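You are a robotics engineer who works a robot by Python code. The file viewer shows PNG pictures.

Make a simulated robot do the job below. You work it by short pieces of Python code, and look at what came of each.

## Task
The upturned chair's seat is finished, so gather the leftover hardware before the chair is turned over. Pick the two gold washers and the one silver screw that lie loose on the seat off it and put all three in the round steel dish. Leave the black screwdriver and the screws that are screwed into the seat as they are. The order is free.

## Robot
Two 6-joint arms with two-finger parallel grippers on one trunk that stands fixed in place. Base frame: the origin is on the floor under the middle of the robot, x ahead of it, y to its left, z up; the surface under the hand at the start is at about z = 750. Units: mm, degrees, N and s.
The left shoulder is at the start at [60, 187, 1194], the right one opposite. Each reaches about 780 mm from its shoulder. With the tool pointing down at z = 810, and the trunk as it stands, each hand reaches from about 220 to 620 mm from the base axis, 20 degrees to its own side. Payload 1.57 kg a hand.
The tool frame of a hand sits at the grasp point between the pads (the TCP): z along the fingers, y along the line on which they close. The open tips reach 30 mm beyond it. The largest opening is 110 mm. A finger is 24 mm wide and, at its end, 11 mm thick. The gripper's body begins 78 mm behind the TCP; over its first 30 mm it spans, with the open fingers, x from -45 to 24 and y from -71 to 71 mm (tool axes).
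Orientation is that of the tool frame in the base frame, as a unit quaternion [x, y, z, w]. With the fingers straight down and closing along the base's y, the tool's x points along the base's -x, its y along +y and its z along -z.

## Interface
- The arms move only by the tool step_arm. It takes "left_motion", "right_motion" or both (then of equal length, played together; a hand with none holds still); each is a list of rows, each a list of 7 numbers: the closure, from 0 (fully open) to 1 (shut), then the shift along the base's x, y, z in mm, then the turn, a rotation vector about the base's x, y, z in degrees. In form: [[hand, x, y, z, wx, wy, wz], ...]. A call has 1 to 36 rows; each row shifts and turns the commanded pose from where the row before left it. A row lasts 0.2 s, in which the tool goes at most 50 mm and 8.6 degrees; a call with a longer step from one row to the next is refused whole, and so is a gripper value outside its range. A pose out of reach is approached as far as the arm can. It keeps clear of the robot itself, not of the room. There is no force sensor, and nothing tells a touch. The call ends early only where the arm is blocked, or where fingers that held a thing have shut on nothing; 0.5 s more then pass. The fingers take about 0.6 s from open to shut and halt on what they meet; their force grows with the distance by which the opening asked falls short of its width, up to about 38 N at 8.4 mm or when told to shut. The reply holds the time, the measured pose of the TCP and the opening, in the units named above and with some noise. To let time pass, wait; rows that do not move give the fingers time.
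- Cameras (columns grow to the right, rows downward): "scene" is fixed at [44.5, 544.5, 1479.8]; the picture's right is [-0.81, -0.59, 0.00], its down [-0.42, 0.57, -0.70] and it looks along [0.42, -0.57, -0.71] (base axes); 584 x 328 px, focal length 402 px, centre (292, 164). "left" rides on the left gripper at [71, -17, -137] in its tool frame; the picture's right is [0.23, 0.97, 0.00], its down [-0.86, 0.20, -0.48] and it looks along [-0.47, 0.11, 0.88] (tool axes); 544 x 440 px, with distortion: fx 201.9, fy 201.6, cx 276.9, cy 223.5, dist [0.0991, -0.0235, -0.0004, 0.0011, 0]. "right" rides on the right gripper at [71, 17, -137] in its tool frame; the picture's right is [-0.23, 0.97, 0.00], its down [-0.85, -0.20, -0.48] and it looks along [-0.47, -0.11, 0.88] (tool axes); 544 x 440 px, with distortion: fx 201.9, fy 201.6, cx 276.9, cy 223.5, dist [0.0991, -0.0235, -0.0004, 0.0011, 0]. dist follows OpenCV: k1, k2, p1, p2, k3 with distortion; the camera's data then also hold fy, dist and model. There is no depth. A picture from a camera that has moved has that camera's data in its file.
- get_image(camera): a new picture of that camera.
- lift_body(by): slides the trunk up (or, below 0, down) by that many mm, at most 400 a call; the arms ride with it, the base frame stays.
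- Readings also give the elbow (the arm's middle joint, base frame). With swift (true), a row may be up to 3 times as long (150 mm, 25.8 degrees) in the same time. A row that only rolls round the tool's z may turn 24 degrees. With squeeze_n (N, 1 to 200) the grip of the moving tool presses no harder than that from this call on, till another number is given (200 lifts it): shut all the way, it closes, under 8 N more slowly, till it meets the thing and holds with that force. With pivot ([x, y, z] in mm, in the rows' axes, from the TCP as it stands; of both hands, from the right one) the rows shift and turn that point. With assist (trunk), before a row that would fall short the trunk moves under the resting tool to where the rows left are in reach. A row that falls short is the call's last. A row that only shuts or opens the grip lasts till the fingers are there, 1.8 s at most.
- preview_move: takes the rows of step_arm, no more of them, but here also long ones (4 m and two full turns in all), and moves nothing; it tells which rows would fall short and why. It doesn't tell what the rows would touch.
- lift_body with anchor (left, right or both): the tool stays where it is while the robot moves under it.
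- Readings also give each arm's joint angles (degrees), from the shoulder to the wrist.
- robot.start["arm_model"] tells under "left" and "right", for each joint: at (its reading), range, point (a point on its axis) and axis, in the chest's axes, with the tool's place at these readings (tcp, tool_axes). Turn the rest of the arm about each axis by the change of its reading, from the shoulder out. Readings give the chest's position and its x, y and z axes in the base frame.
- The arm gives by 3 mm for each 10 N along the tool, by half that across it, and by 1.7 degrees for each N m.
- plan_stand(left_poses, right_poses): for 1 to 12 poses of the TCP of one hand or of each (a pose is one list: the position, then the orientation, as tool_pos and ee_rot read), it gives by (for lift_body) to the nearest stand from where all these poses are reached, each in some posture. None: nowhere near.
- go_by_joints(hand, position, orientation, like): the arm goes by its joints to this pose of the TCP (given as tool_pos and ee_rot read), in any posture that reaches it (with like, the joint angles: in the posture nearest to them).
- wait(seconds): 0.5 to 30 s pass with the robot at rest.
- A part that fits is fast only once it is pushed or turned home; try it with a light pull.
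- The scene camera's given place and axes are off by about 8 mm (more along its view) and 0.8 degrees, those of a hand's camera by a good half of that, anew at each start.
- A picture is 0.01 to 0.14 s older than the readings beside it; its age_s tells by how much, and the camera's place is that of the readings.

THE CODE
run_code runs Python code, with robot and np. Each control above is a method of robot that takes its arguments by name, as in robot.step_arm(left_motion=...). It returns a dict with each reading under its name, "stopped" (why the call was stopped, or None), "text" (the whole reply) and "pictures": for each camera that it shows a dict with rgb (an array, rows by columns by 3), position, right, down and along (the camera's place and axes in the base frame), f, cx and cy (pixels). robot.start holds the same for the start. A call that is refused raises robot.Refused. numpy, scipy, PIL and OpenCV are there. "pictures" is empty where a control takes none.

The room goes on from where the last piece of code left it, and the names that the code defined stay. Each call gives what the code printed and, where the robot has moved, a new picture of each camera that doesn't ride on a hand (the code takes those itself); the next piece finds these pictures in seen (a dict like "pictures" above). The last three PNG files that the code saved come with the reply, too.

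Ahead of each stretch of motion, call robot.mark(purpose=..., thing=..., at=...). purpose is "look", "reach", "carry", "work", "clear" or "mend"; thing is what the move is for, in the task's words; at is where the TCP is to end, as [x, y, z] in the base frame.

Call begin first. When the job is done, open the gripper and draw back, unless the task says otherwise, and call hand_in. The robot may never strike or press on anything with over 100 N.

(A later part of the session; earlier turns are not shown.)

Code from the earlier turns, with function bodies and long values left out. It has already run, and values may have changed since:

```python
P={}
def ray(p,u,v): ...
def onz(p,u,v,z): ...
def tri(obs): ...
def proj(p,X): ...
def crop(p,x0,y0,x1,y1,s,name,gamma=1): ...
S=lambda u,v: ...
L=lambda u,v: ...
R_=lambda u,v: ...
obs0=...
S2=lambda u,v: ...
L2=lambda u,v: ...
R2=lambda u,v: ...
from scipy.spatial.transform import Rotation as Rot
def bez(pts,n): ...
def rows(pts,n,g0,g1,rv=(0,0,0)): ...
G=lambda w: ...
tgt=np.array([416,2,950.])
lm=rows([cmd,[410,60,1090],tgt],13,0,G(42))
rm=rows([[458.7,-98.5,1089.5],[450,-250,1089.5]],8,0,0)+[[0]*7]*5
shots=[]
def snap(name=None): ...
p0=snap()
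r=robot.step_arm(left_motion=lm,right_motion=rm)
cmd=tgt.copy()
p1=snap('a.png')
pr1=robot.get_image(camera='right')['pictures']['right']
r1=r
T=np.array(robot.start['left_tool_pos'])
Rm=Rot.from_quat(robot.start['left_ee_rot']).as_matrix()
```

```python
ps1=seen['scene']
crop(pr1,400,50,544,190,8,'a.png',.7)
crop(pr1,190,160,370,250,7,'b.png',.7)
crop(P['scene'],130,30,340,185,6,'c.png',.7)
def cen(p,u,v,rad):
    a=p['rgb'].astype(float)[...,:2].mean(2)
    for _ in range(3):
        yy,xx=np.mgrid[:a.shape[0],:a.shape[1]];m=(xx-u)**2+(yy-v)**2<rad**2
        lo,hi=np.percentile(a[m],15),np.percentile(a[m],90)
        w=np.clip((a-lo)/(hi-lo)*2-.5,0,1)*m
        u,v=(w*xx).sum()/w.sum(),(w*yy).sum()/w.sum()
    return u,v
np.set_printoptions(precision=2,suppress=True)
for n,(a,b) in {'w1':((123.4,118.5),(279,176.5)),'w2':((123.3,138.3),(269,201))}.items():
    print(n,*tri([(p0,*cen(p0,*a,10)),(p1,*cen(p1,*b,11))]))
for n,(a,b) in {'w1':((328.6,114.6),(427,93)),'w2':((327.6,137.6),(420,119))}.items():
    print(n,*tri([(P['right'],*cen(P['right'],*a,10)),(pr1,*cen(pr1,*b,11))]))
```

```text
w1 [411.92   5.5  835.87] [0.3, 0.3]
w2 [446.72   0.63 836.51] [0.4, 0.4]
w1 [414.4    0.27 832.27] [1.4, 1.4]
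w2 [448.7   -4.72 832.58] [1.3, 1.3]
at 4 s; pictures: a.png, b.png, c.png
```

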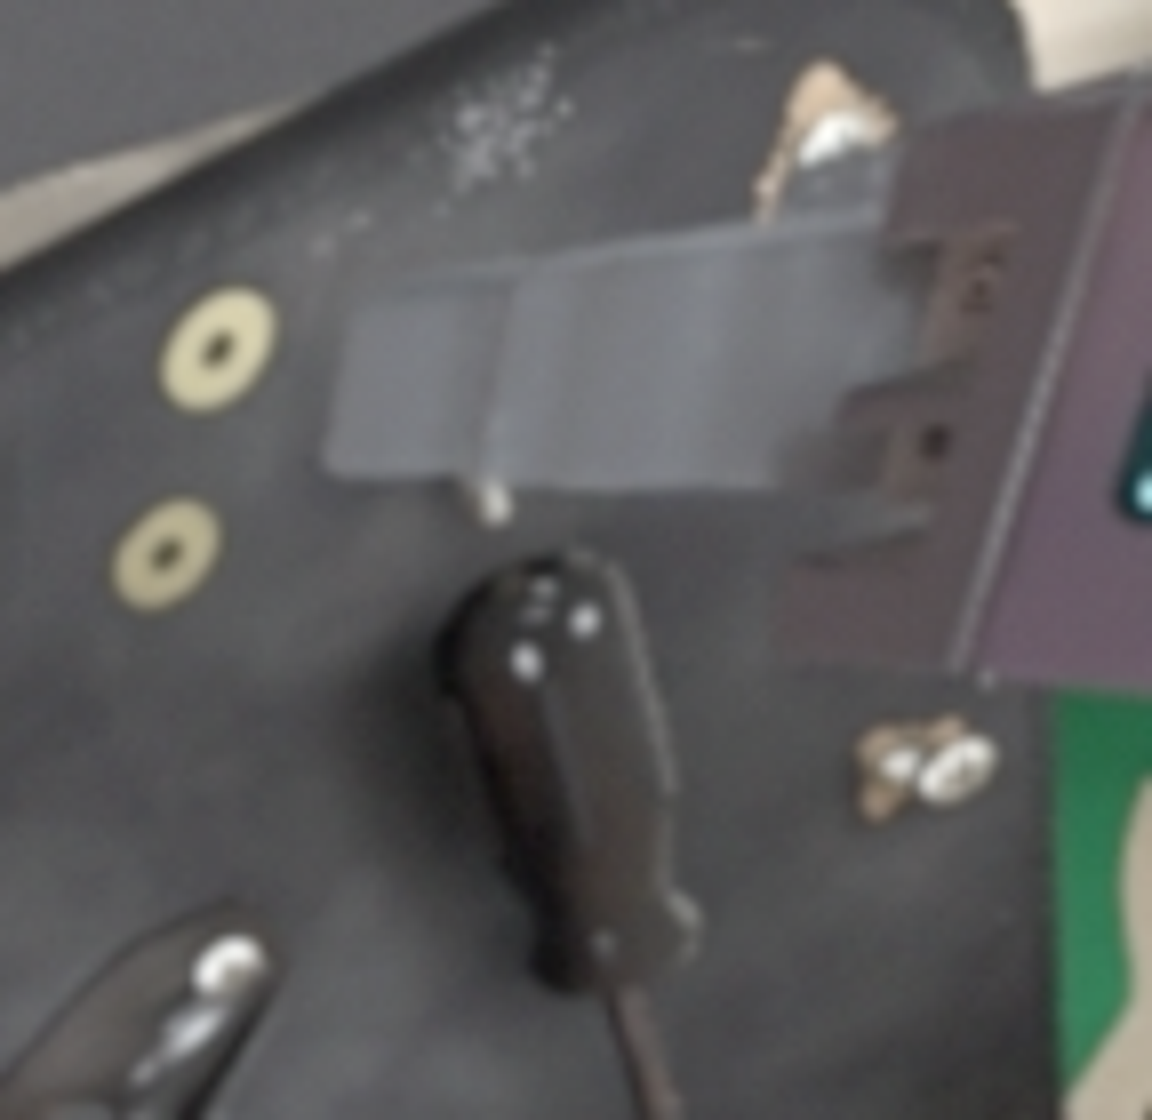

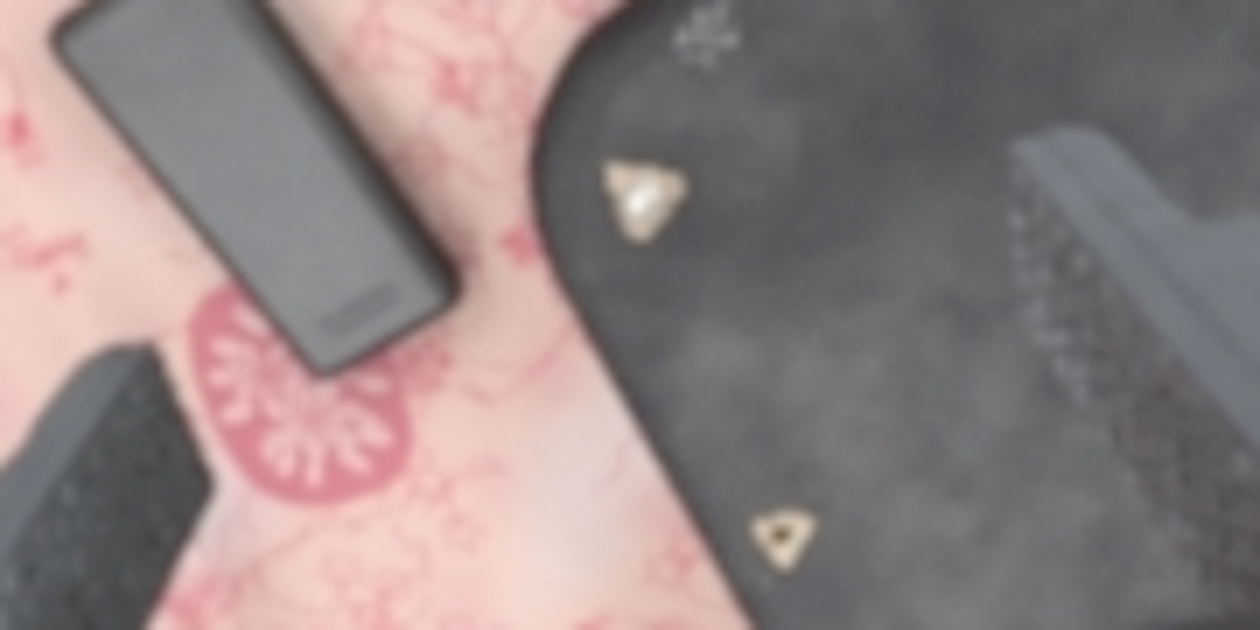

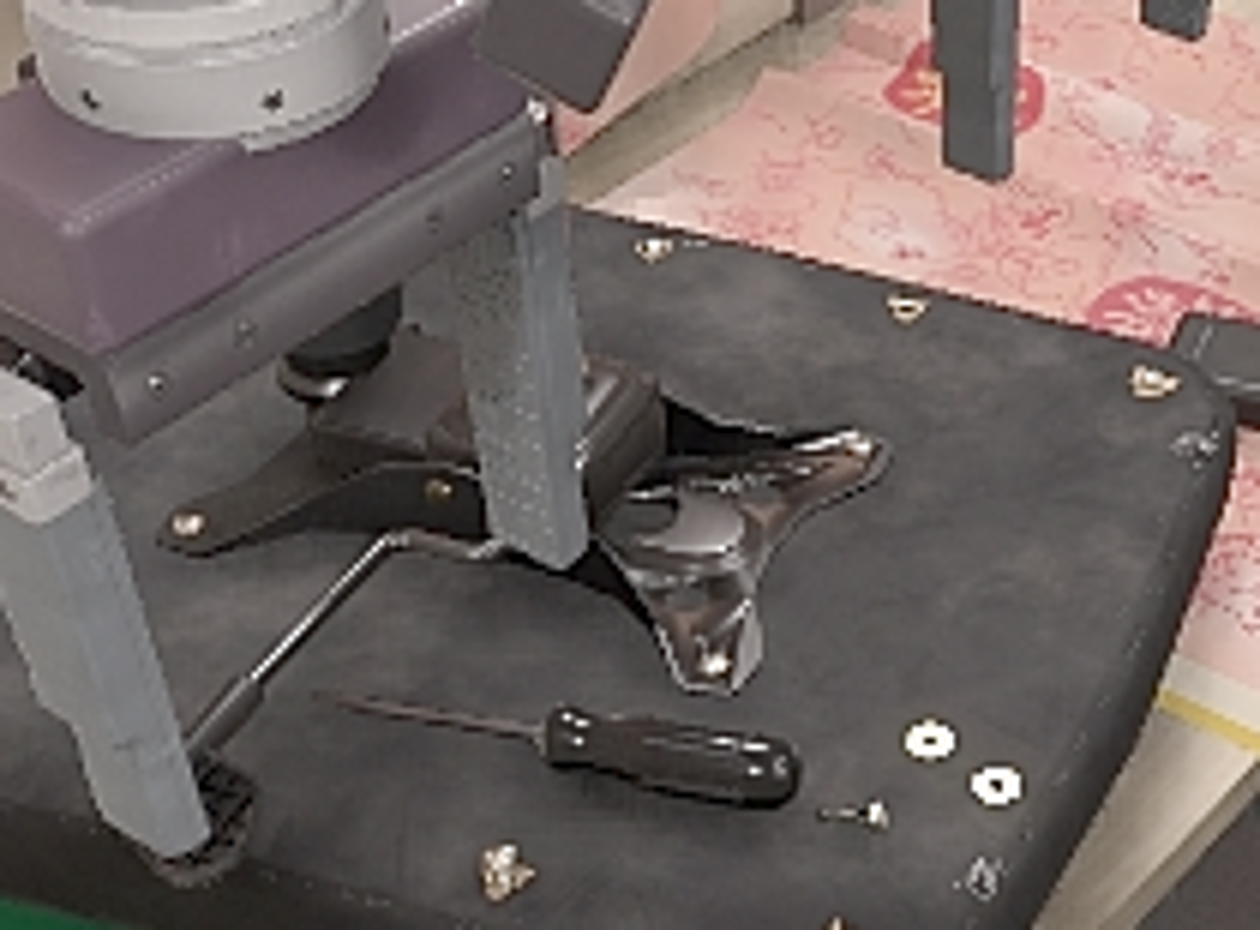

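```python
from scipy.optimize import least_squares
pr0=P['right'];ps0=P['scene']
for p,c in [(p0,'l'),(p1,'l'),(P['left'],'l'),(pr0,'r'),(pr1,'r'),(ps0,'s'),(ps1,'s')]: p['cam']=c
def C(p,x0,y0,s): return lambda u,v:(p,x0+u/s-.5,y0+v/s-.5)
A1=C(p1,0,0,2);B1=C(pr1,0,0,2);Z1=C(p1,220,150,8);ZR1=C(pr1,400,50,8);ZR2=C(pr1,190,160,7);ZS=C(ps0,130,30,6);ZS1=C(ps1,80,0,4);Z0=C(p0,170,160,6)
cc=lambda o,rad=10:(o[0],*cen(*o,rad))
OB={'w1':[S(865,367),cc(L(305,261)),cc(R_(233,281)),cc(Z1(476,216),11),cc(ZR1(217,348),11)],
'w2':[S(765,300),cc(L(304,439)),cc(R_(225,465)),cc(Z1(397,414),11),cc(ZR1(166,553),11)],
'f1':obs0['f1']+[Z1(1101,336)],
'f2':[ZS(1153,380),R2(421,398),ZR2(641,203),A1(121,402)],
'dish':[S2(395,512),Z0(630,66),R2(975,181),A1(879,452)],
'b1':[L2(334,58),A1(478,69),R2(483,107),B1(564,90)],
'b2':[L2(521,120),A1(691,136),R2(671,44),B1(764,20),S2(754,566)],
'pA':[ZS(713,664),L2(280,377),ZR1(229,968),A1(540,522)],
'tn':[ZS(905,306),R2(478,491),ZR2(783,535)],
'head':obs0['head'],'tip':obs0['tip']}
def pose(r,h='left'): return np.array(r[h+'_tool_pos']),Rot.from_quat(r[h+'_ee_rot']).as_matrix(),r[h+'_width']
PL0=pose(robot.start);PR0=pose(robot.start,'right');PL1=pose(r1);PR1=pose(r1,'right')
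# finger corners: (obs, pose, sx, sy, outward offset, sigma px)
FO=[(Z0(253,112),PL0,1,-1,0,.7),(Z0(1043,293),PL0,1,1,0,.7),(Z0(243,265),PL0,-1,-1,0,.7),(Z0(986,423),PL0,-1,1,0,.7),
(Z1(272,310),PL1,1,-1,0,.7),(Z1(686,402),PL1,1,1,0,.7),(Z1(623,585),PL1,-1,1,0,.7),
(ZR2(152,343),PR1,1,-1,0,.7),(ZR2(214,487),PR1,-1,-1,0,.7),(ZR2(1008,147),PR1,1,1,0,.7),
(ZR1(322,470),PL1,-1,-1,9,1.5),(ZR1(355,303),PL1,1,-1,9,1.5),
(ZS(212,838),PL0,1,1,0,1),(ZS(556,572),PL0,1,-1,0,1),(ZS(495,535),PL0,-1,-1,0,1),
(ZS1(864,553),PL1,1,1,0,1),(ZS1(910,506),PL1,1,-1,0,1),(ZS(1014,173),PR0,1,1,0,1),(ZS(1193,42),PR0,1,-1,0,1)]
def corr(p,e):
    M=np.stack([p['right'],p['down'],p['along']],1)
    q=dict(p);q['position']=p['position']+M@e[:3];M=M@Rot.from_rotvec(np.radians(e[3:])).as_matrix()
    q['right'],q['down'],q['along']=M.T;return q
def BA(verbose=True):
    names=list(OB);ci={'l':0,'r':1,'s':2}
    x0=np.r_[np.zeros(18),12,0,30,np.concatenate([tri(OB[n])[0] for n in names])]
    def f(x):
        E=x[:18].reshape(3,6);res=[]
        for i,n in enumerate(names):
            for p,u,v in OB[n]: res+=list((proj(corr(p,E[ci[p['cam']]]),x[21+3*i:24+3*i])[0]-[u,v])/(.3 if n[0]=='w' else .7))
        for (p,u,v),(T,Rm,w),sx,sy,o,sg in FO:
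            res+=list((proj(corr(p,E[ci[p['cam']]]),T+Rm@[sx*x[18],sy*(w/2+x[19]+o),x[20]])[0]-[u,v])/sg)
        res+=list((E/np.array([[3,3,6,.4,.4,.4]]*2+[[6,6,10,.7,.7,.7]])).ravel())+[(x[18]-12)/.7,x[19]/.7,(x[20]-30)/1.5]
        return np.array(res)
    s=least_squares(f,x0,loss='soft_l1');x=s.x;sd=np.sqrt(np.diag(np.linalg.inv(s.jac.T@s.jac)))
    print(x[:18].reshape(3,6),x[18:21],'rms',np.sqrt(np.mean(s.fun**2)))
    X={n:x[21+3*i:24+3*i] for i,n in enumerate(names)}
    for i,n in enumerate(names): print(n,X[n],sd[21+3*i:24+3*i])
    if verbose: print(s.fun)
    return dict(zip('lrs',x[:18].reshape(3,6))),X
E,X=BA()
```

```text
[[ 0.91 -1.24  8.76  0.04 -0.55 -0.16]
 [ 3.18  0.12 -3.83  0.01 -0.22  0.28]
 [-2.76 -1.22 -0.99  0.04  0.98  0.02]] [11.24  0.47 29.82] rms 7.6913679935443575
w1 [414.02   4.34 832.85] [0.68 0.53 1.92]
w2 [448.59  -0.69 832.96] [0.72 0.53 1.9 ]
f1 [410.64 103.79 833.22] [0.94 0.83 2.23]
f2 [ 509.45 -252.03  832.95] [1.47 1.79 2.94]
dish [455.24 292.59 764.65] [1.3  1.42 2.47]
b1 [ 190.25 -168.77  261.18] [2.73 2.76 9.01]
b2 [236.86 109.56 483.08] [ 24.96  31.35 123.32]
pA [541.39  20.07 837.22] [1.21 0.85 2.22]
tn [ 633.69 -232.39  832.15] [2.91 1.87 4.36]
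head [438.85  47.58 837.03] [1.18 0.95 2.53]
tip [459.09  58.77 833.57] [1.55 1.01 2.57]
[  0.54  -0.81  -0.07  -0.02   1.04  -3.61   0.56   0.11  -1.04   1.57
   1.36  -0.76   0.29   0.06   1.25  -2.98   0.04   0.17  -0.58   1.15
   0.25   0.25  -0.07   0.52   0.42  -0.74  -0.74   0.18  -0.8   -0.16
  -0.48   0.71   0.67   0.05   0.02  -0.84   0.26   0.16   0.09   0.25
  -0.44  -0.18   0.28   0.42  -0.15   0.     1.68  -1.05  -0.83   0.6
   0.4    0.74 -40.28  -3.43  -3.97   1.02  -0.75   0.63  19.85  -3.31
 -72.37  36.38   0.14   0.13   0.01  -0.28   0.2    0.55  -0.01  -0.11
   0.47   0.69  -0.34  -0.     0.45   0.68  -0.05  -0.34   0.17   0.62
  -0.36  -0.7   -0.55   0.02  -0.25   0.9   -0.41  -1.38  -0.99   0.11
  -0.58  -1.07  -1.15   0.25  -0.7   -0.26   1.17  -0.21   0.97  -0.08
   1.55   0.07  -0.09   0.15   0.25   0.22  -0.63   0.5    1.31  -0.22
   0.74  -0.48  -0.3    0.01   0.38   0.13  -0.71   0.52  -0.56  -0.28
  -0.4    0.62  -0.59   0.32  -0.85   0.36   0.3   -0.41   1.46   0.11
  -1.38  -0.39   1.06   0.04  -0.64   0.02  -0.55   0.7   -0.46  -0.2
  -0.1    0.05   1.41   0.03  -1.09   0.67  -0.12]
at 4 s; pictures: none, as the robot has not moved
```

```python
OB.pop('b1');OB.pop('b2')
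E,X=BA(False)
def go(pts,n,g0,g1,rv=(0,0,0),extra=[],**kw):
    global cmd,r
    r=robot.step_arm(left_motion=rows([cmd]+list(pts),n,g0,g1,rv)+extra,**kw);cmd=np.array(pts[-1],float)
    print('cmd',cmd,'meas',r['left_tool_pos'],r['left_ee_rot'],r['left_width'],r['stopped'],r['time_s'])
    return r
robot.mark(purpose='reach',thing='gold washer nearest the seat edge',at=[414,4,860])
go([[X['w1'][0]+.5,X['w1'][1]-.3,882]],5,G(42),G(36))
r2=r;p2=snap('a.png');p2['cam']='l';crop(p2,220,150,380,260,8,'b.png',.7)
pr2=robot.get_image(camera='right')['pictures']['right'];pr2['cam']='r';crop(pr2,400,50,544,190,8,'c.png',.7)
```

```text
[[ 0.98 -1.76  7.96 -0.15 -0.61 -0.07]
 [ 3.78  0.63 -4.31  0.13 -0.38  0.41]
 [-5.33 -0.78  2.16  0.11  1.16 -0.09]] [11.27  0.59 29.79] rms 0.6828536940408806
w1 [414.1    4.3  833.41] [0.7  0.52 1.89]
w2 [448.7   -0.83 833.47] [0.73 0.52 1.88]
f1 [410.73 103.73 834.05] [0.94 0.84 2.23]
f2 [ 508.71 -252.1   833.92] [1.57 1.93 3.02]
dish [455.52 291.81 765.92] [1.39 1.44 2.46]
pA [541.6   19.64 837.71] [1.27 0.89 2.23]
tn [ 633.03 -233.06  832.16] [3.04 1.94 4.53]
head [438.79  47.54 837.78] [1.13 0.93 2.49]
tip [459.08  58.62 834.26] [1.48 1.01 2.56]
cmd [414.6   4.  882. ] meas [412.4, 5.2, 882.5] [-0.002, 1.0, 0.0, 0.0] 36.9 None 5.1
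at 5 s; pictures: scene, a.png, b.png, c.png
```

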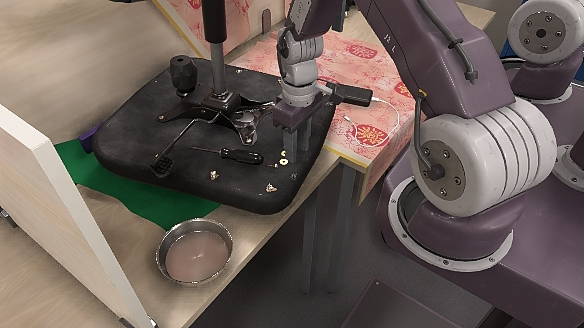

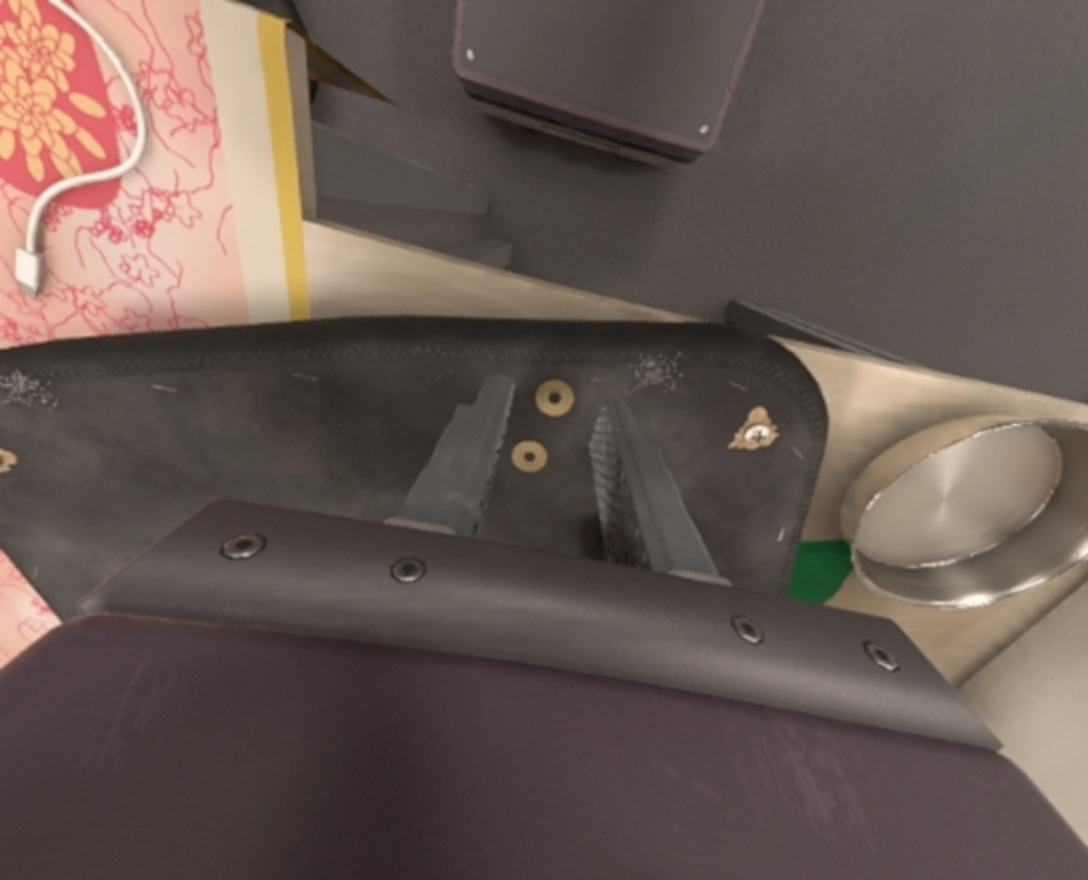

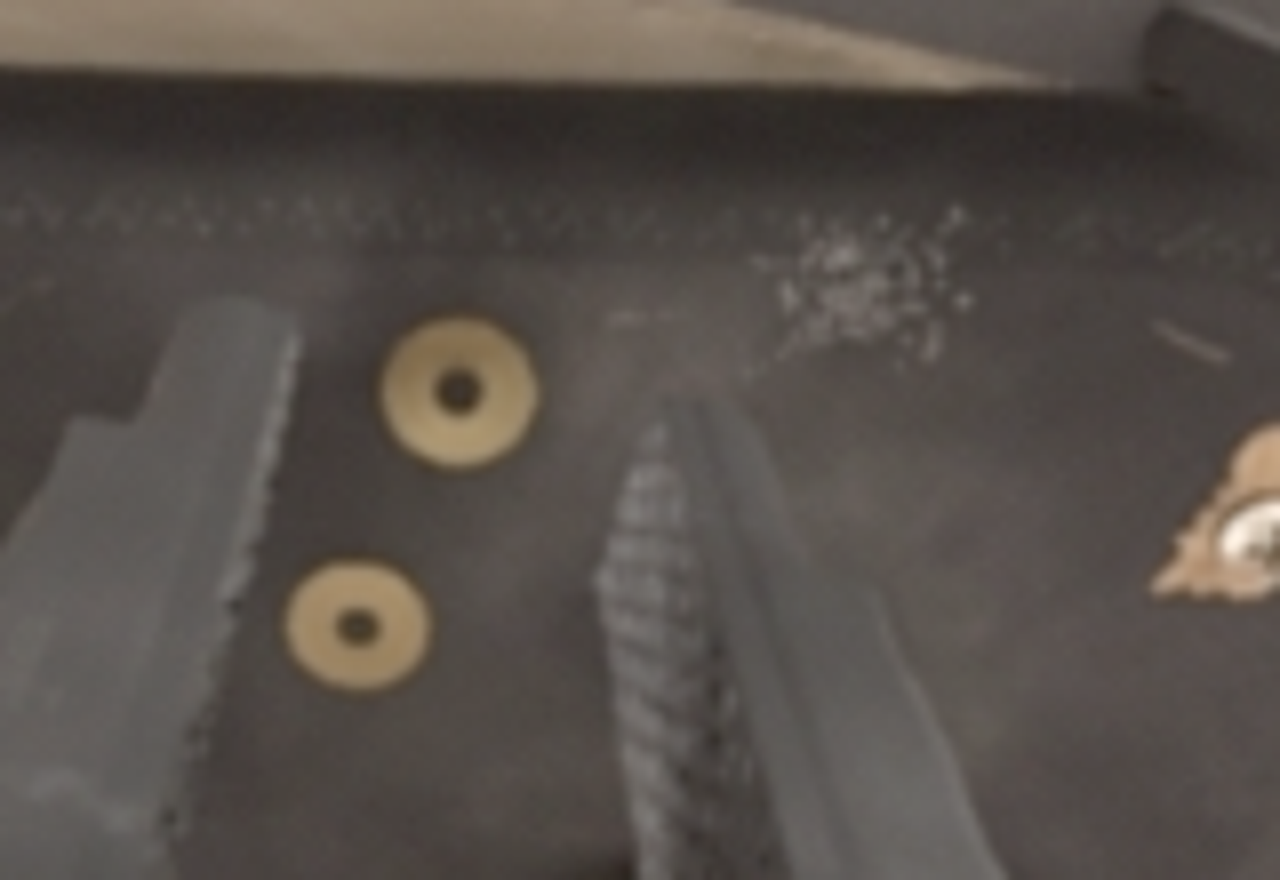

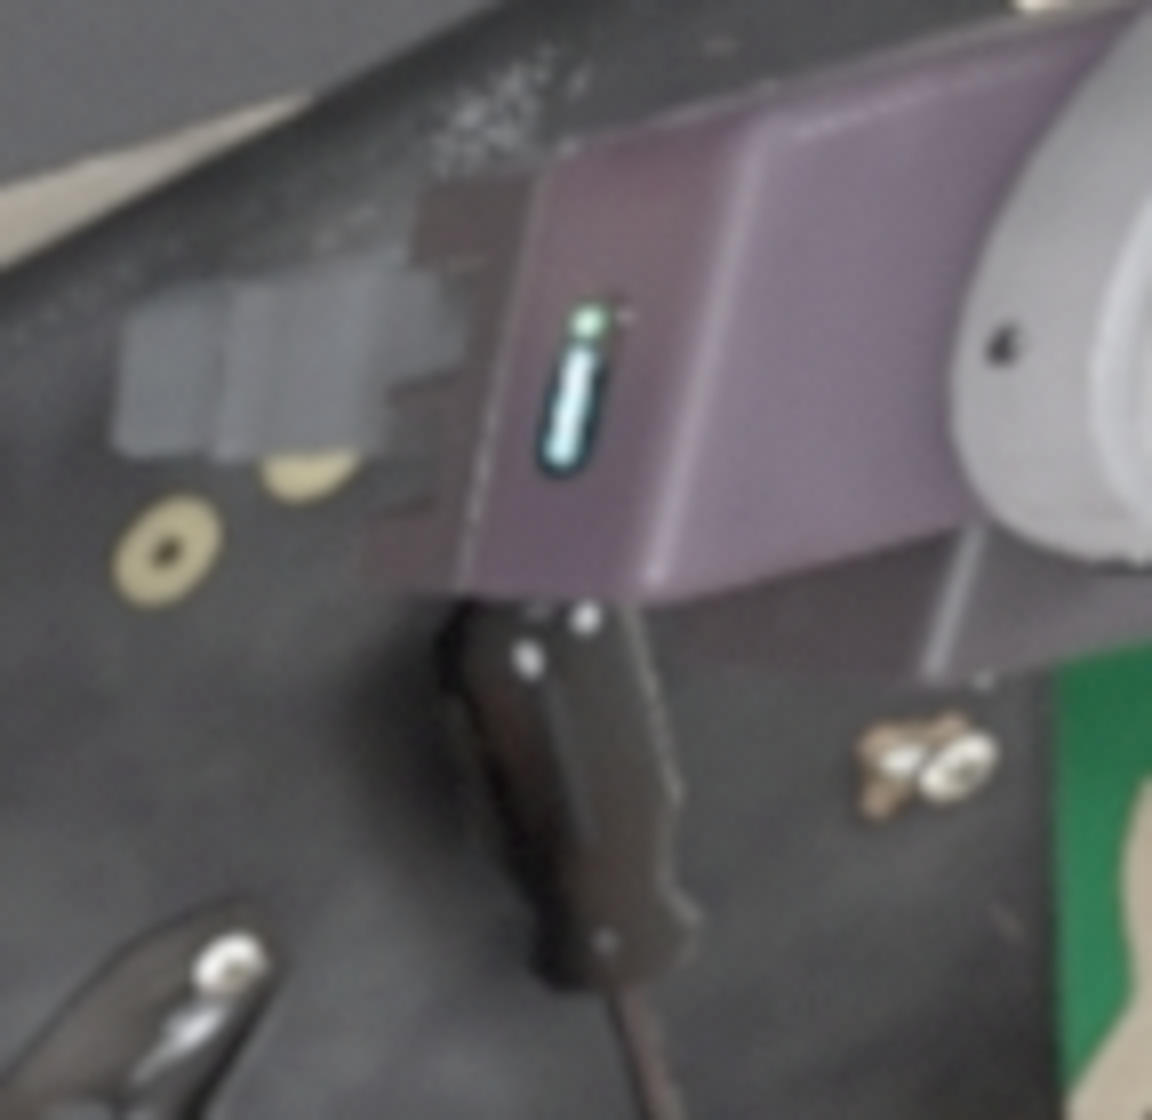

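```python
Z2=C(p2,220,150,8);A2=C(p2,0,0,2);ZR3=C(pr2,400,50,8);PL2=pose(r2)
OB['w1'].append(cc(Z2(459,391),13));OB['w2'].append(cc(Z2(358,626),12));OB['f1'].append(A2(758,433));OB['dish'].append(A2(946,497))
FO+=[(Z2(300,314),PL2,1,-1,0,.7),(Z2(594,580),PL2,-1,1,0,.7),(ZR3(110,452),PL2,-1,-1,9,1.5),(ZR3(124,303),PL2,1,-1,9,1.5)]
E,X=BA(False)
q=corr(p2,E['l'])
print('dia',np.linalg.norm(onz(q,*Z2(380,391)[1:],X['w1'][2])-onz(q,*Z2(538,391)[1:],X['w1'][2])))
print(robot.get_image(camera='left')['text'])
for i in range(4): print(robot.get_image(camera='left')['pictures']['left']['position'])
print(p2['position'])
```

```text
[[ 0.59 -2.19  7.38 -0.22 -0.43  0.  ]
 [ 3.5   0.97 -4.42  0.25 -0.29  0.48]
 [-3.71 -1.31  0.23  0.02  1.03 -0.08]] [11.36  0.63 29.89] rms 0.8253696130612093
w1 [413.93   5.6  833.5 ] [0.65 0.48 1.78]
w2 [448.43   0.08 833.  ] [0.65 0.43 1.81]
f1 [410.04 104.89 833.84] [0.82 0.77 2.06]
f2 [ 508.33 -251.52  833.67] [1.58 1.93 2.98]
dish [454.84 293.34 765.78] [1.25 1.33 2.31]
pA [541.57  20.49 837.51] [1.2  0.86 2.13]
tn [ 632.98 -232.52  831.28] [3.17 1.91 4.61]
head [438.53  48.47 837.42] [1.06 0.9  2.4 ]
tip [458.86  59.56 833.91] [1.42 0.98 2.49]
dia 18.707674058735996
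taken
[ 342.3  -10.2 1020.6]
[ 342.3  -10.2 1020.6]
[ 342.3  -10.2 1020.6]
[ 342.3  -10.2 1020.6]
[ 342.4  -10.3 1020.4]
at 5 s; pictures: none, as the robot has not moved
```

```python
robot.mark(purpose='reach',thing='gold washer nearest the seat edge',at=[414,5,860])
go([[416,4.3,859]],5,G(36),G(34))
r3=r;p3=snap();p3['cam']='l';crop(p3,220,150,380,260,8,'b.png',.7)
print(r['text'])
```

```text
cmd [416.    4.3 859. ] meas [416.0, 4.2, 860.5] [-0.002, 1.0, 0.0, -0.001] 33.9 None 6.7
time_s: 6.7
left_tool_pos: [416.0, 4.2, 860.5]
left_ee_rot: [-0.002, 1.0, 0.0, -0.001]
left_width: 33.9
left_joint angles: [-27.2, 58.1, 0.0, 96.4, 0.2, 25.4, 27.2]
left_elbow: [289.6, 68.6, 1317.3]
right_tool_pos: [448.7, -249.9, 1091.2]
right_ee_rot: [0.0, 1.0, 0.0, -0.001]
right_width: 110.0
right_joint angles: [9.1, 26.9, 0.0, 93.8, 0.0, 59.3, -9.1]
right_elbow: [218.9, -213.3, 1431.0]
left joints allow a turn about the tool's z of: [200.0, -140.0]
trunk travel left (down, up): [-722.0, 268.0]
chest position: [2.5, -0.9, 1194.5]
chest axes: [[1.0, 0.0, -0.0016], [0.0, 1.0, 0.0008], [0.0016, -0.0008, 1.0]]
at 7 s; pictures: scene, b.png
```

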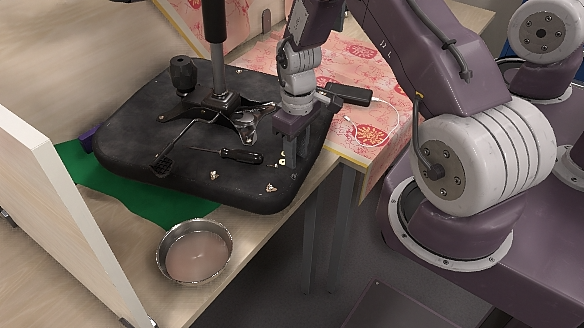

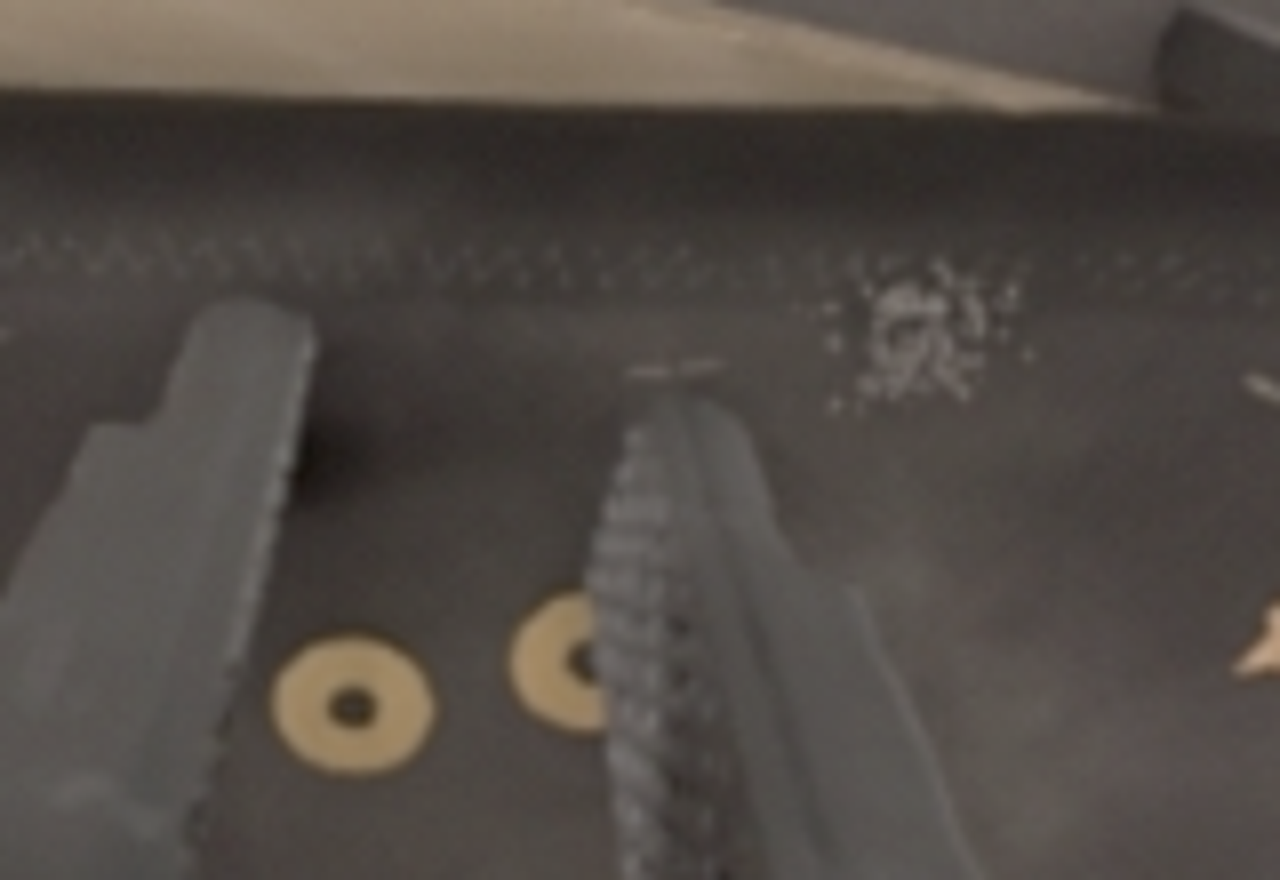

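```python
Z3=C(p3,220,150,8);q=corr(p3,E['l'])
print('w1',onz(q,*Z3(590,662)[1:],833),'w2',onz(q,*Z3(353,706)[1:],833))
ps3=robot.get_image(camera='scene')['pictures']['scene'];crop(ps3,230,110,330,200,10,'a.png',.7)
pr3=robot.get_image(camera='right')['pictures']['right'];crop(pr3,380,50,524,190,8,'c.png',.7)
p3b=snap();crop(p3b,220,150,380,260,8,'b.png',.7)
```

```text
w1 [436.17  23.5  833.  ] w2 [448.14  -1.36 833.  ]
at 7 s; pictures: a.png, c.png, b.png
```

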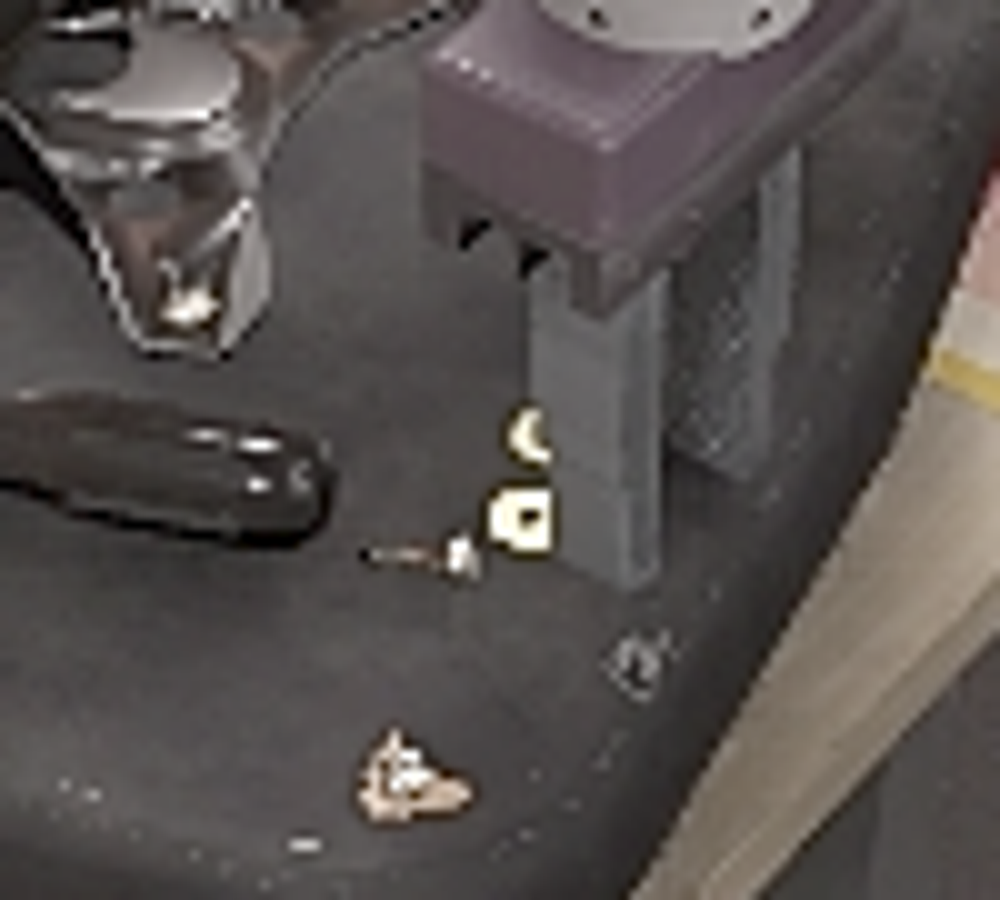

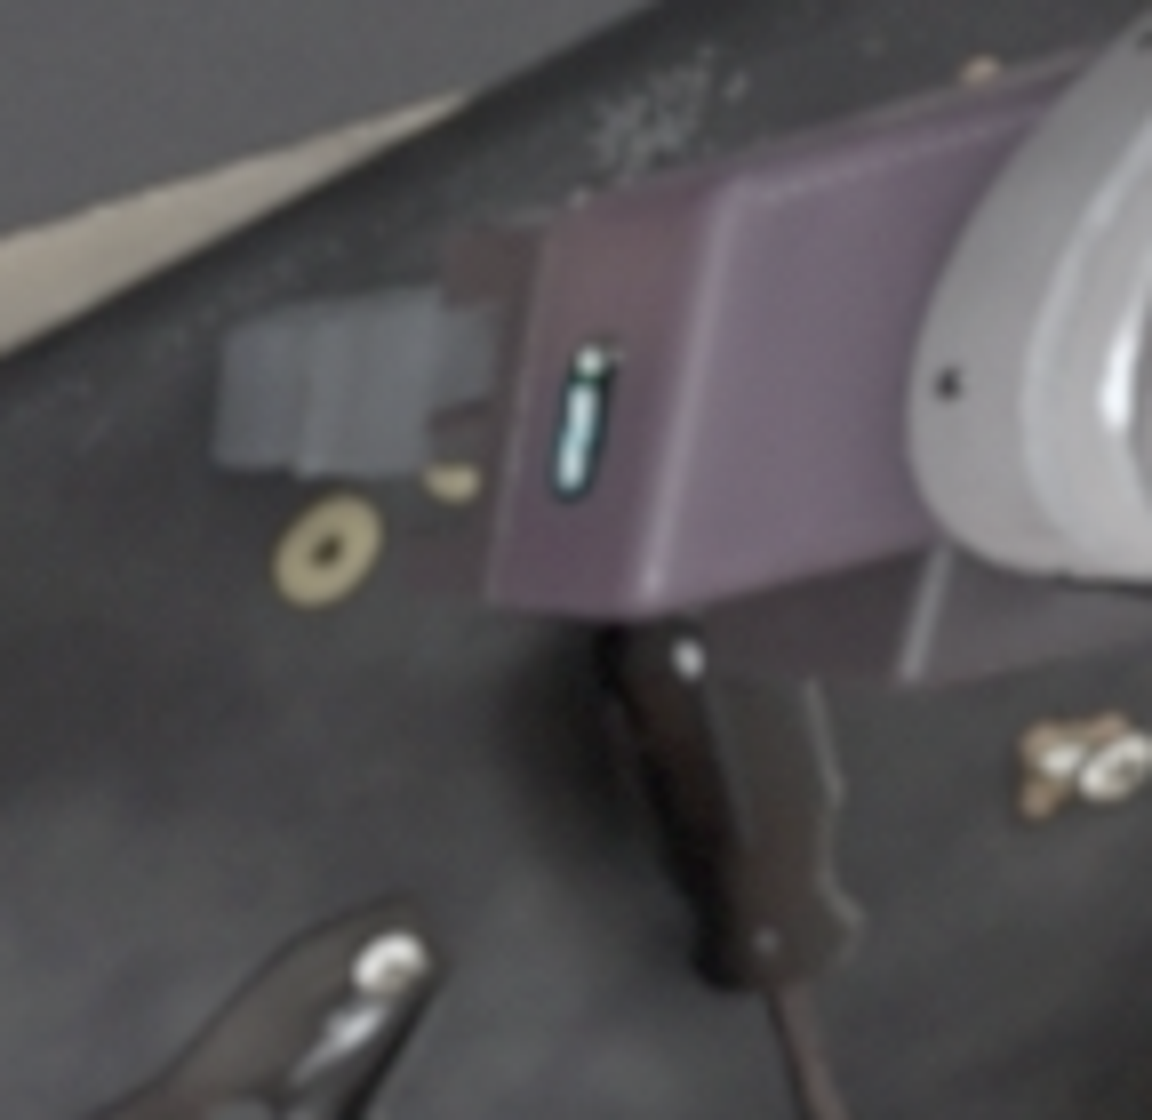

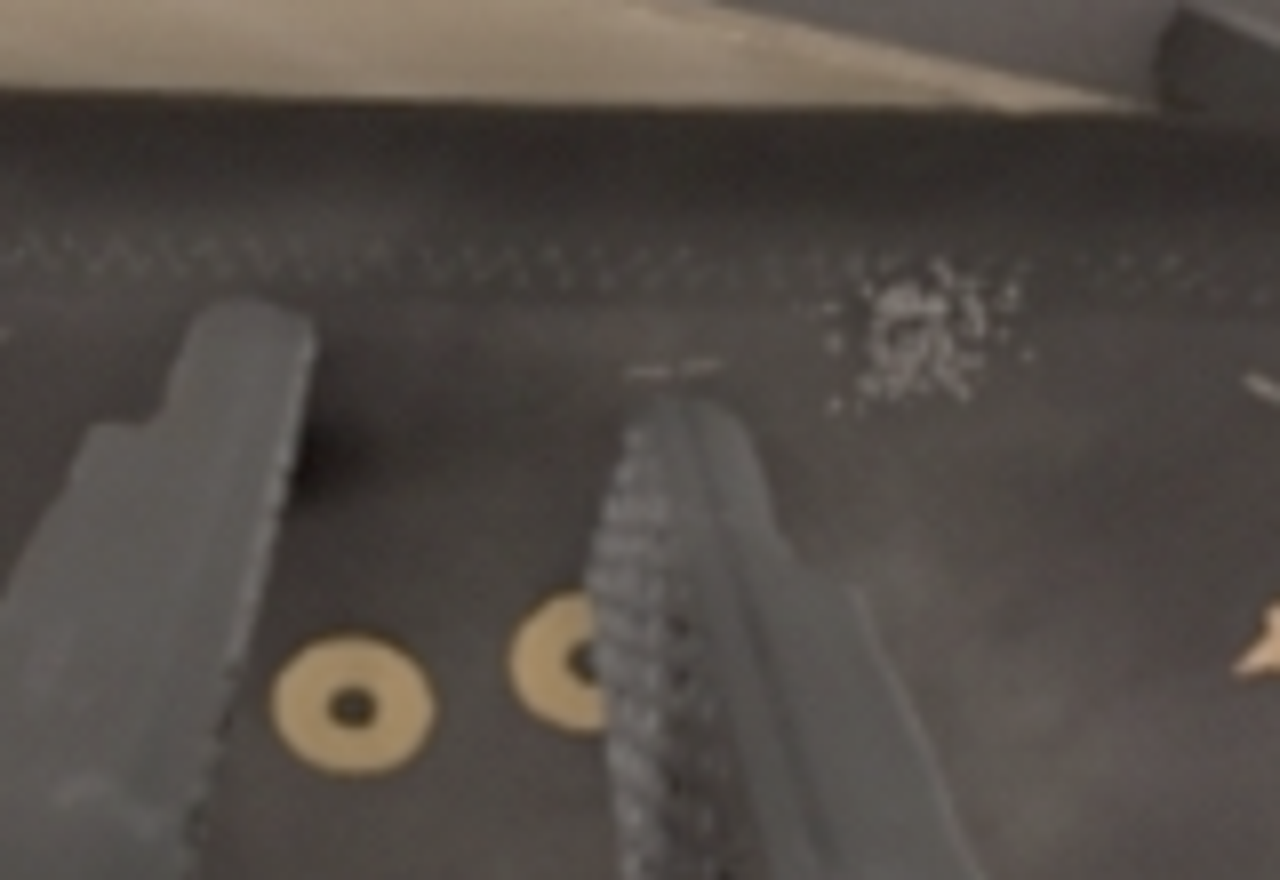

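```python
robot.mark(purpose='mend',thing='outer gold washer (the first one shifted)',at=[448,-1,859])
c,e=bez([cmd,[416,4.3,885],[448.5,-.7,890],[448.5,-.7,871]],10)
ee=np.array([0,0.02,.10,.24,.41,.59,.76,.9,.98,1,1])
lm=[[G(34),*map(float,c[i+1]-c[i]),0,0,float(-45*(ee[i+1]-ee[i]))] for i in range(10)]
r=robot.step_arm(left_motion=lm);cmd=c[-1].copy();print(cmd,r['text']);r4=r
p4=snap();p4['cam']='l';crop(p4,200,150,360,260,8,'b.png',.7)
```

```text
[448.5  -0.7 871. ] time_s: 9.0
left_tool_pos: [447.2, -0.6, 871.7]
left_ee_rot: [0.381, 0.924, -0.001, -0.002]
left_width: 33.9
left_joint angles: [-25.9, 60.0, 0.0, 86.9, -0.1, 33.3, -18.8]
left_elbow: [296.9, 71.6, 1308.7]
right_tool_pos: [448.7, -249.9, 1091.3]
right_ee_rot: [0.0, 1.0, 0.0, -0.001]
right_width: 110.0
right_joint angles: [9.1, 26.8, 0.0, 93.9, 0.0, 59.3, -9.1]
right_elbow: [218.9, -213.3, 1431.0]
left joints allow a turn about the tool's z of: [150.0, -190.0]
trunk travel left (down, up): [-722.0, 268.0]
chest position: [2.6, -0.9, 1194.5]
chest axes: [[1.0, 0.0, -0.0017], [0.0, 1.0, 0.0007], [0.0017, -0.0007, 1.0]]
at 9 s; pictures: scene, b.png
```

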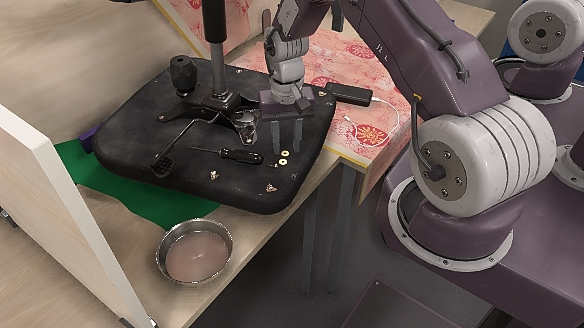

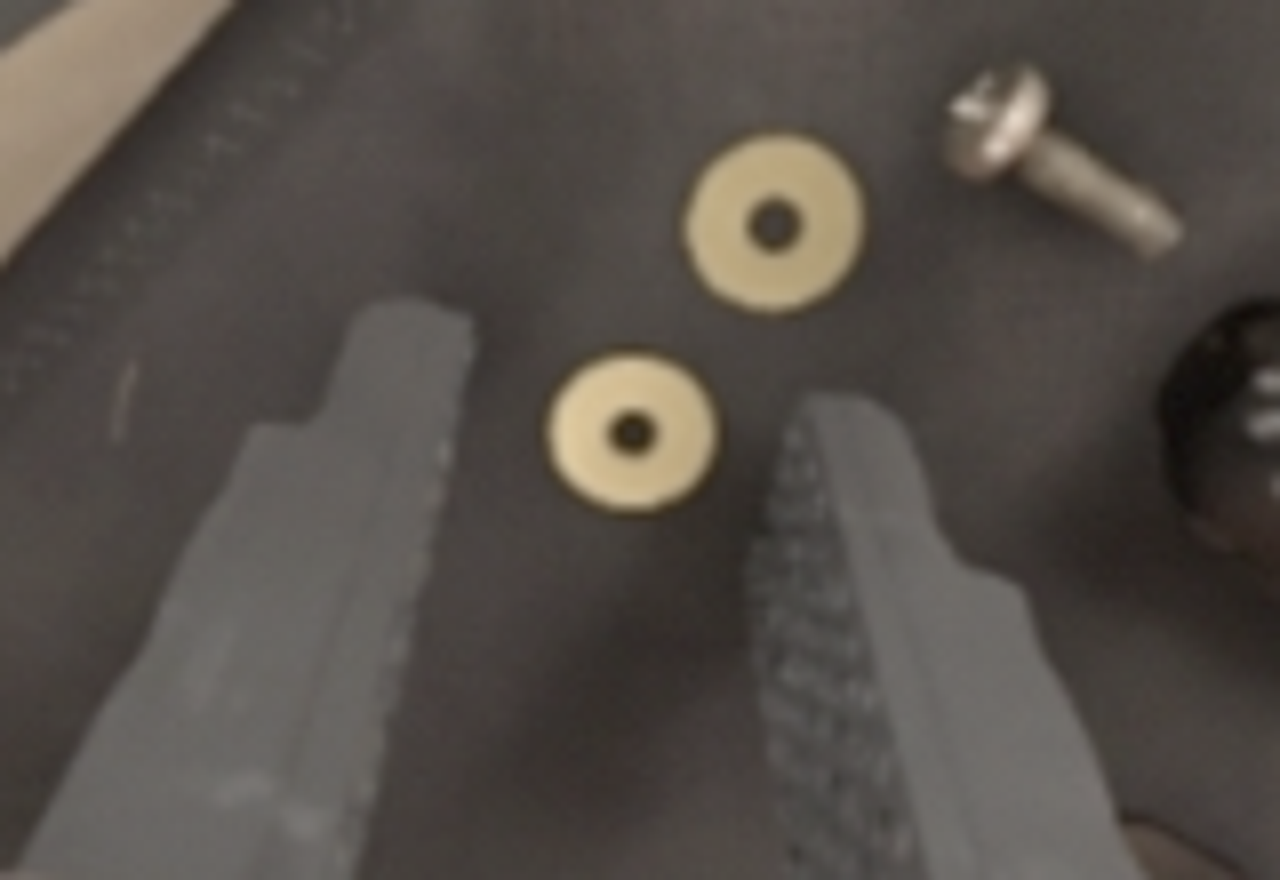

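```python
p4=snap();p4['cam']='l';Z4=C(p4,200,150,8)
OB['w2']+=[cc(Z3(353,706),13),cc(Z4(633,432),13)]
print(OB['w2'][-1][1:],Z4(633,432)[1:])
OB['tip'].append(Z4(1172,241))
E,X=BA(False)
q=corr(p4,E['l']);z=X['w2'][2]
W1=onz(q,*Z4(774,224)[1:],z);W2=onz(q,*Z4(633,432)[1:],z)
print(W1,W2,'head',onz(q,*Z4(1000,122)[1:],z+4),'tip',onz(q,*Z4(1172,241)[1:],z+1),'sd',onz(q,*Z4(1185,335)[1:],z+11),onz(q,*Z4(1160,420)[1:],z+11),onz(q,*Z4(1260,298)[1:],z+11))
print('head ends',onz(q,*Z4(1035,65)[1:],z+4),onz(q,*Z4(975,182)[1:],z+4))
```

```text
(np.float64(278.37444582508783), np.float64(203.47326614202217)) (278.625, 203.5)
[[ 0.63 -1.7   8.22 -0.07 -0.38 -0.06]
 [ 3.42  1.01 -3.97  0.28 -0.26  0.45]
 [-2.96 -2.36 -0.64 -0.08  0.98 -0.14]] [11.3   0.5  29.92] rms 0.959288393353983
w1 [413.94   5.82 832.91] [0.52 0.44 1.71]
w2 [448.48   0.25 832.07] [0.47 0.39 1.7 ]
f1 [410.02 105.07 833.24] [0.72 0.74 1.99]
f2 [ 508.81 -251.51  832.4 ] [1.54 1.92 2.94]
dish [454.56 293.79 764.81] [1.17 1.28 2.29]
pA [541.59  20.91 836.65] [1.1  0.83 2.09]
tn [ 633.46 -232.44  830.2 ] [3.12 1.87 4.49]
head [438.55  48.67 836.64] [1.   0.89 2.34]
tip [458.66  60.03 833.3 ] [0.92 0.57 2.3 ]
[435.48  25.94 832.07] [447.85   0.96 832.07] head [437.28  50.06 836.07] tip [458.75  60.13 833.07] sd [464.23  56.25 843.07] [471.57  50.6  843.07] [464.49  63.86 843.07]
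head ends [434.15  55.17 836.07] [441.34  45.47 836.07]
at 9 s; pictures: none, as the robot has not moved
```

```python
robot.mark(purpose='reach',thing='outer gold washer',at=[448,0,859])
go([[449.2,0,857]],4,G(34),G(34))
r5=r;p5=snap();p5['cam']='l';crop(p5,200,150,360,260,8,'b.png',.7)
print(r['text'])
```

```text
cmd [449.2   0.  857. ] meas [449.8, 1.0, 860.5] [0.381, 0.925, 0.0, -0.001] 33.9 None 10.1
time_s: 10.1
left_tool_pos: [449.8, 1.0, 860.5]
left_ee_rot: [0.381, 0.925, 0.0, -0.001]
left_width: 33.9
left_joint angles: [-25.7, 62.2, 0.0, 85.6, -0.1, 32.3, -18.9]
left_elbow: [302.2, 70.2, 1301.0]
right_tool_pos: [448.7, -249.9, 1091.3]
right_ee_rot: [0.0, 1.0, 0.0, -0.001]
right_width: 110.0
right_joint angles: [9.1, 26.9, 0.0, 93.9, 0.0, 59.3, -9.1]
right_elbow: [218.9, -213.3, 1431.0]
left joints allow a turn about the tool's z of: [150.0, -190.0]
trunk travel left (down, up): [-722.0, 268.0]
chest position: [2.6, -0.9, 1194.6]
chest axes: [[1.0, 0.0, -0.0017], [0.0, 1.0, 0.0007], [0.0017, -0.0007, 1.0]]
at 10 s; pictures: scene, b.png
```

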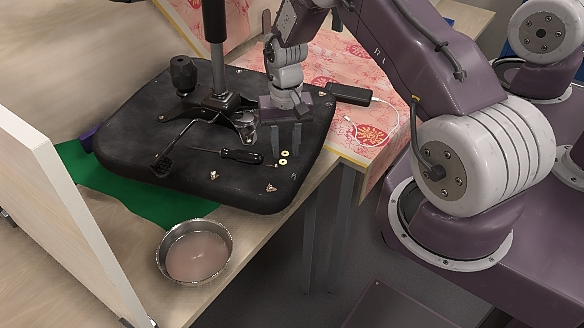

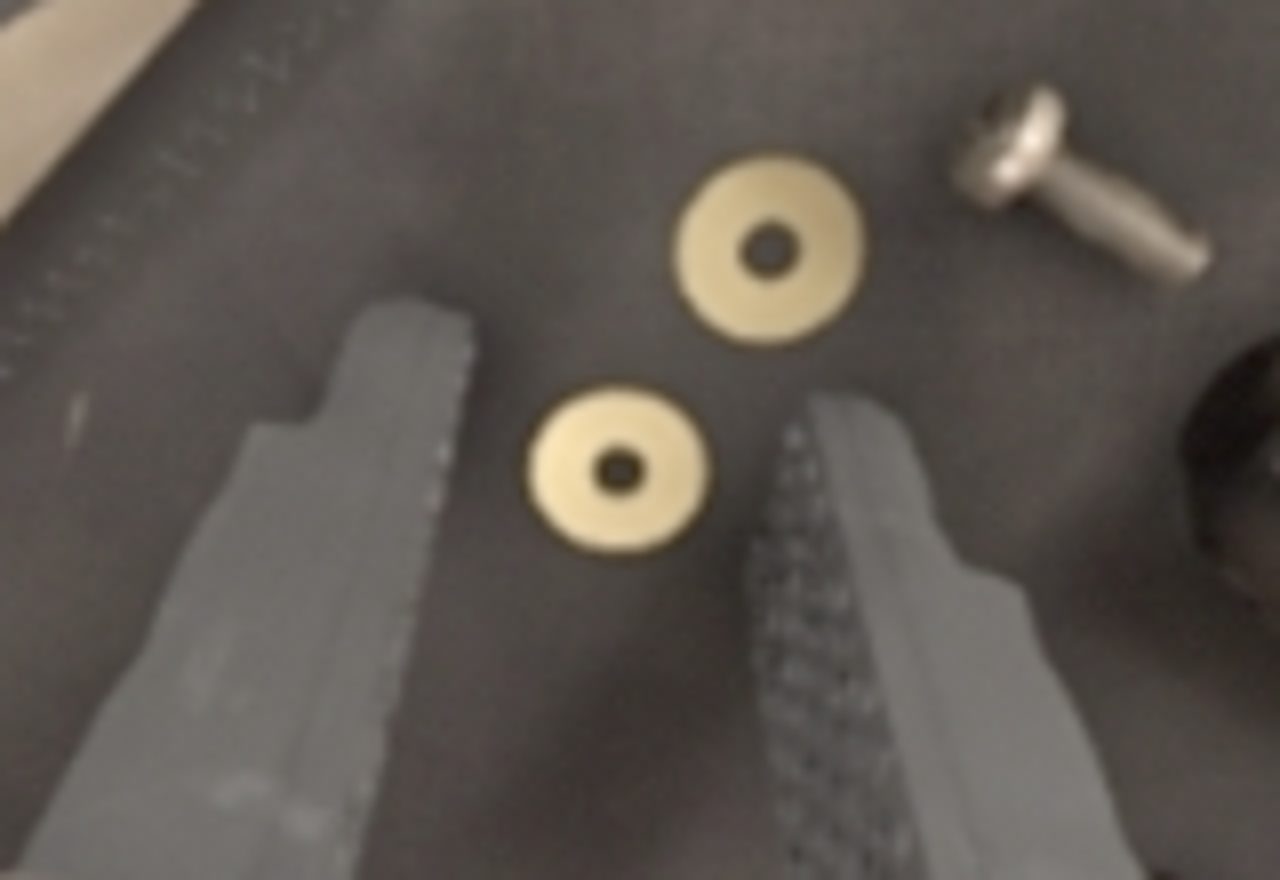

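```python
r=robot.step_arm(left_motion=[[1,0,0,1,0,0,0],[1,0,0,0,0,0,0]],squeeze_n=16);cmd[2]+=1
print(r['left_tool_pos'],r['left_width'],r['stopped'],r['time_s'])
p=snap();crop(p,200,150,360,260,8,'b.png',.7)
```

```text
[448.4, 0.9, 859.9] 16.9 None 11.4
at 11 s; pictures: scene, b.png
```

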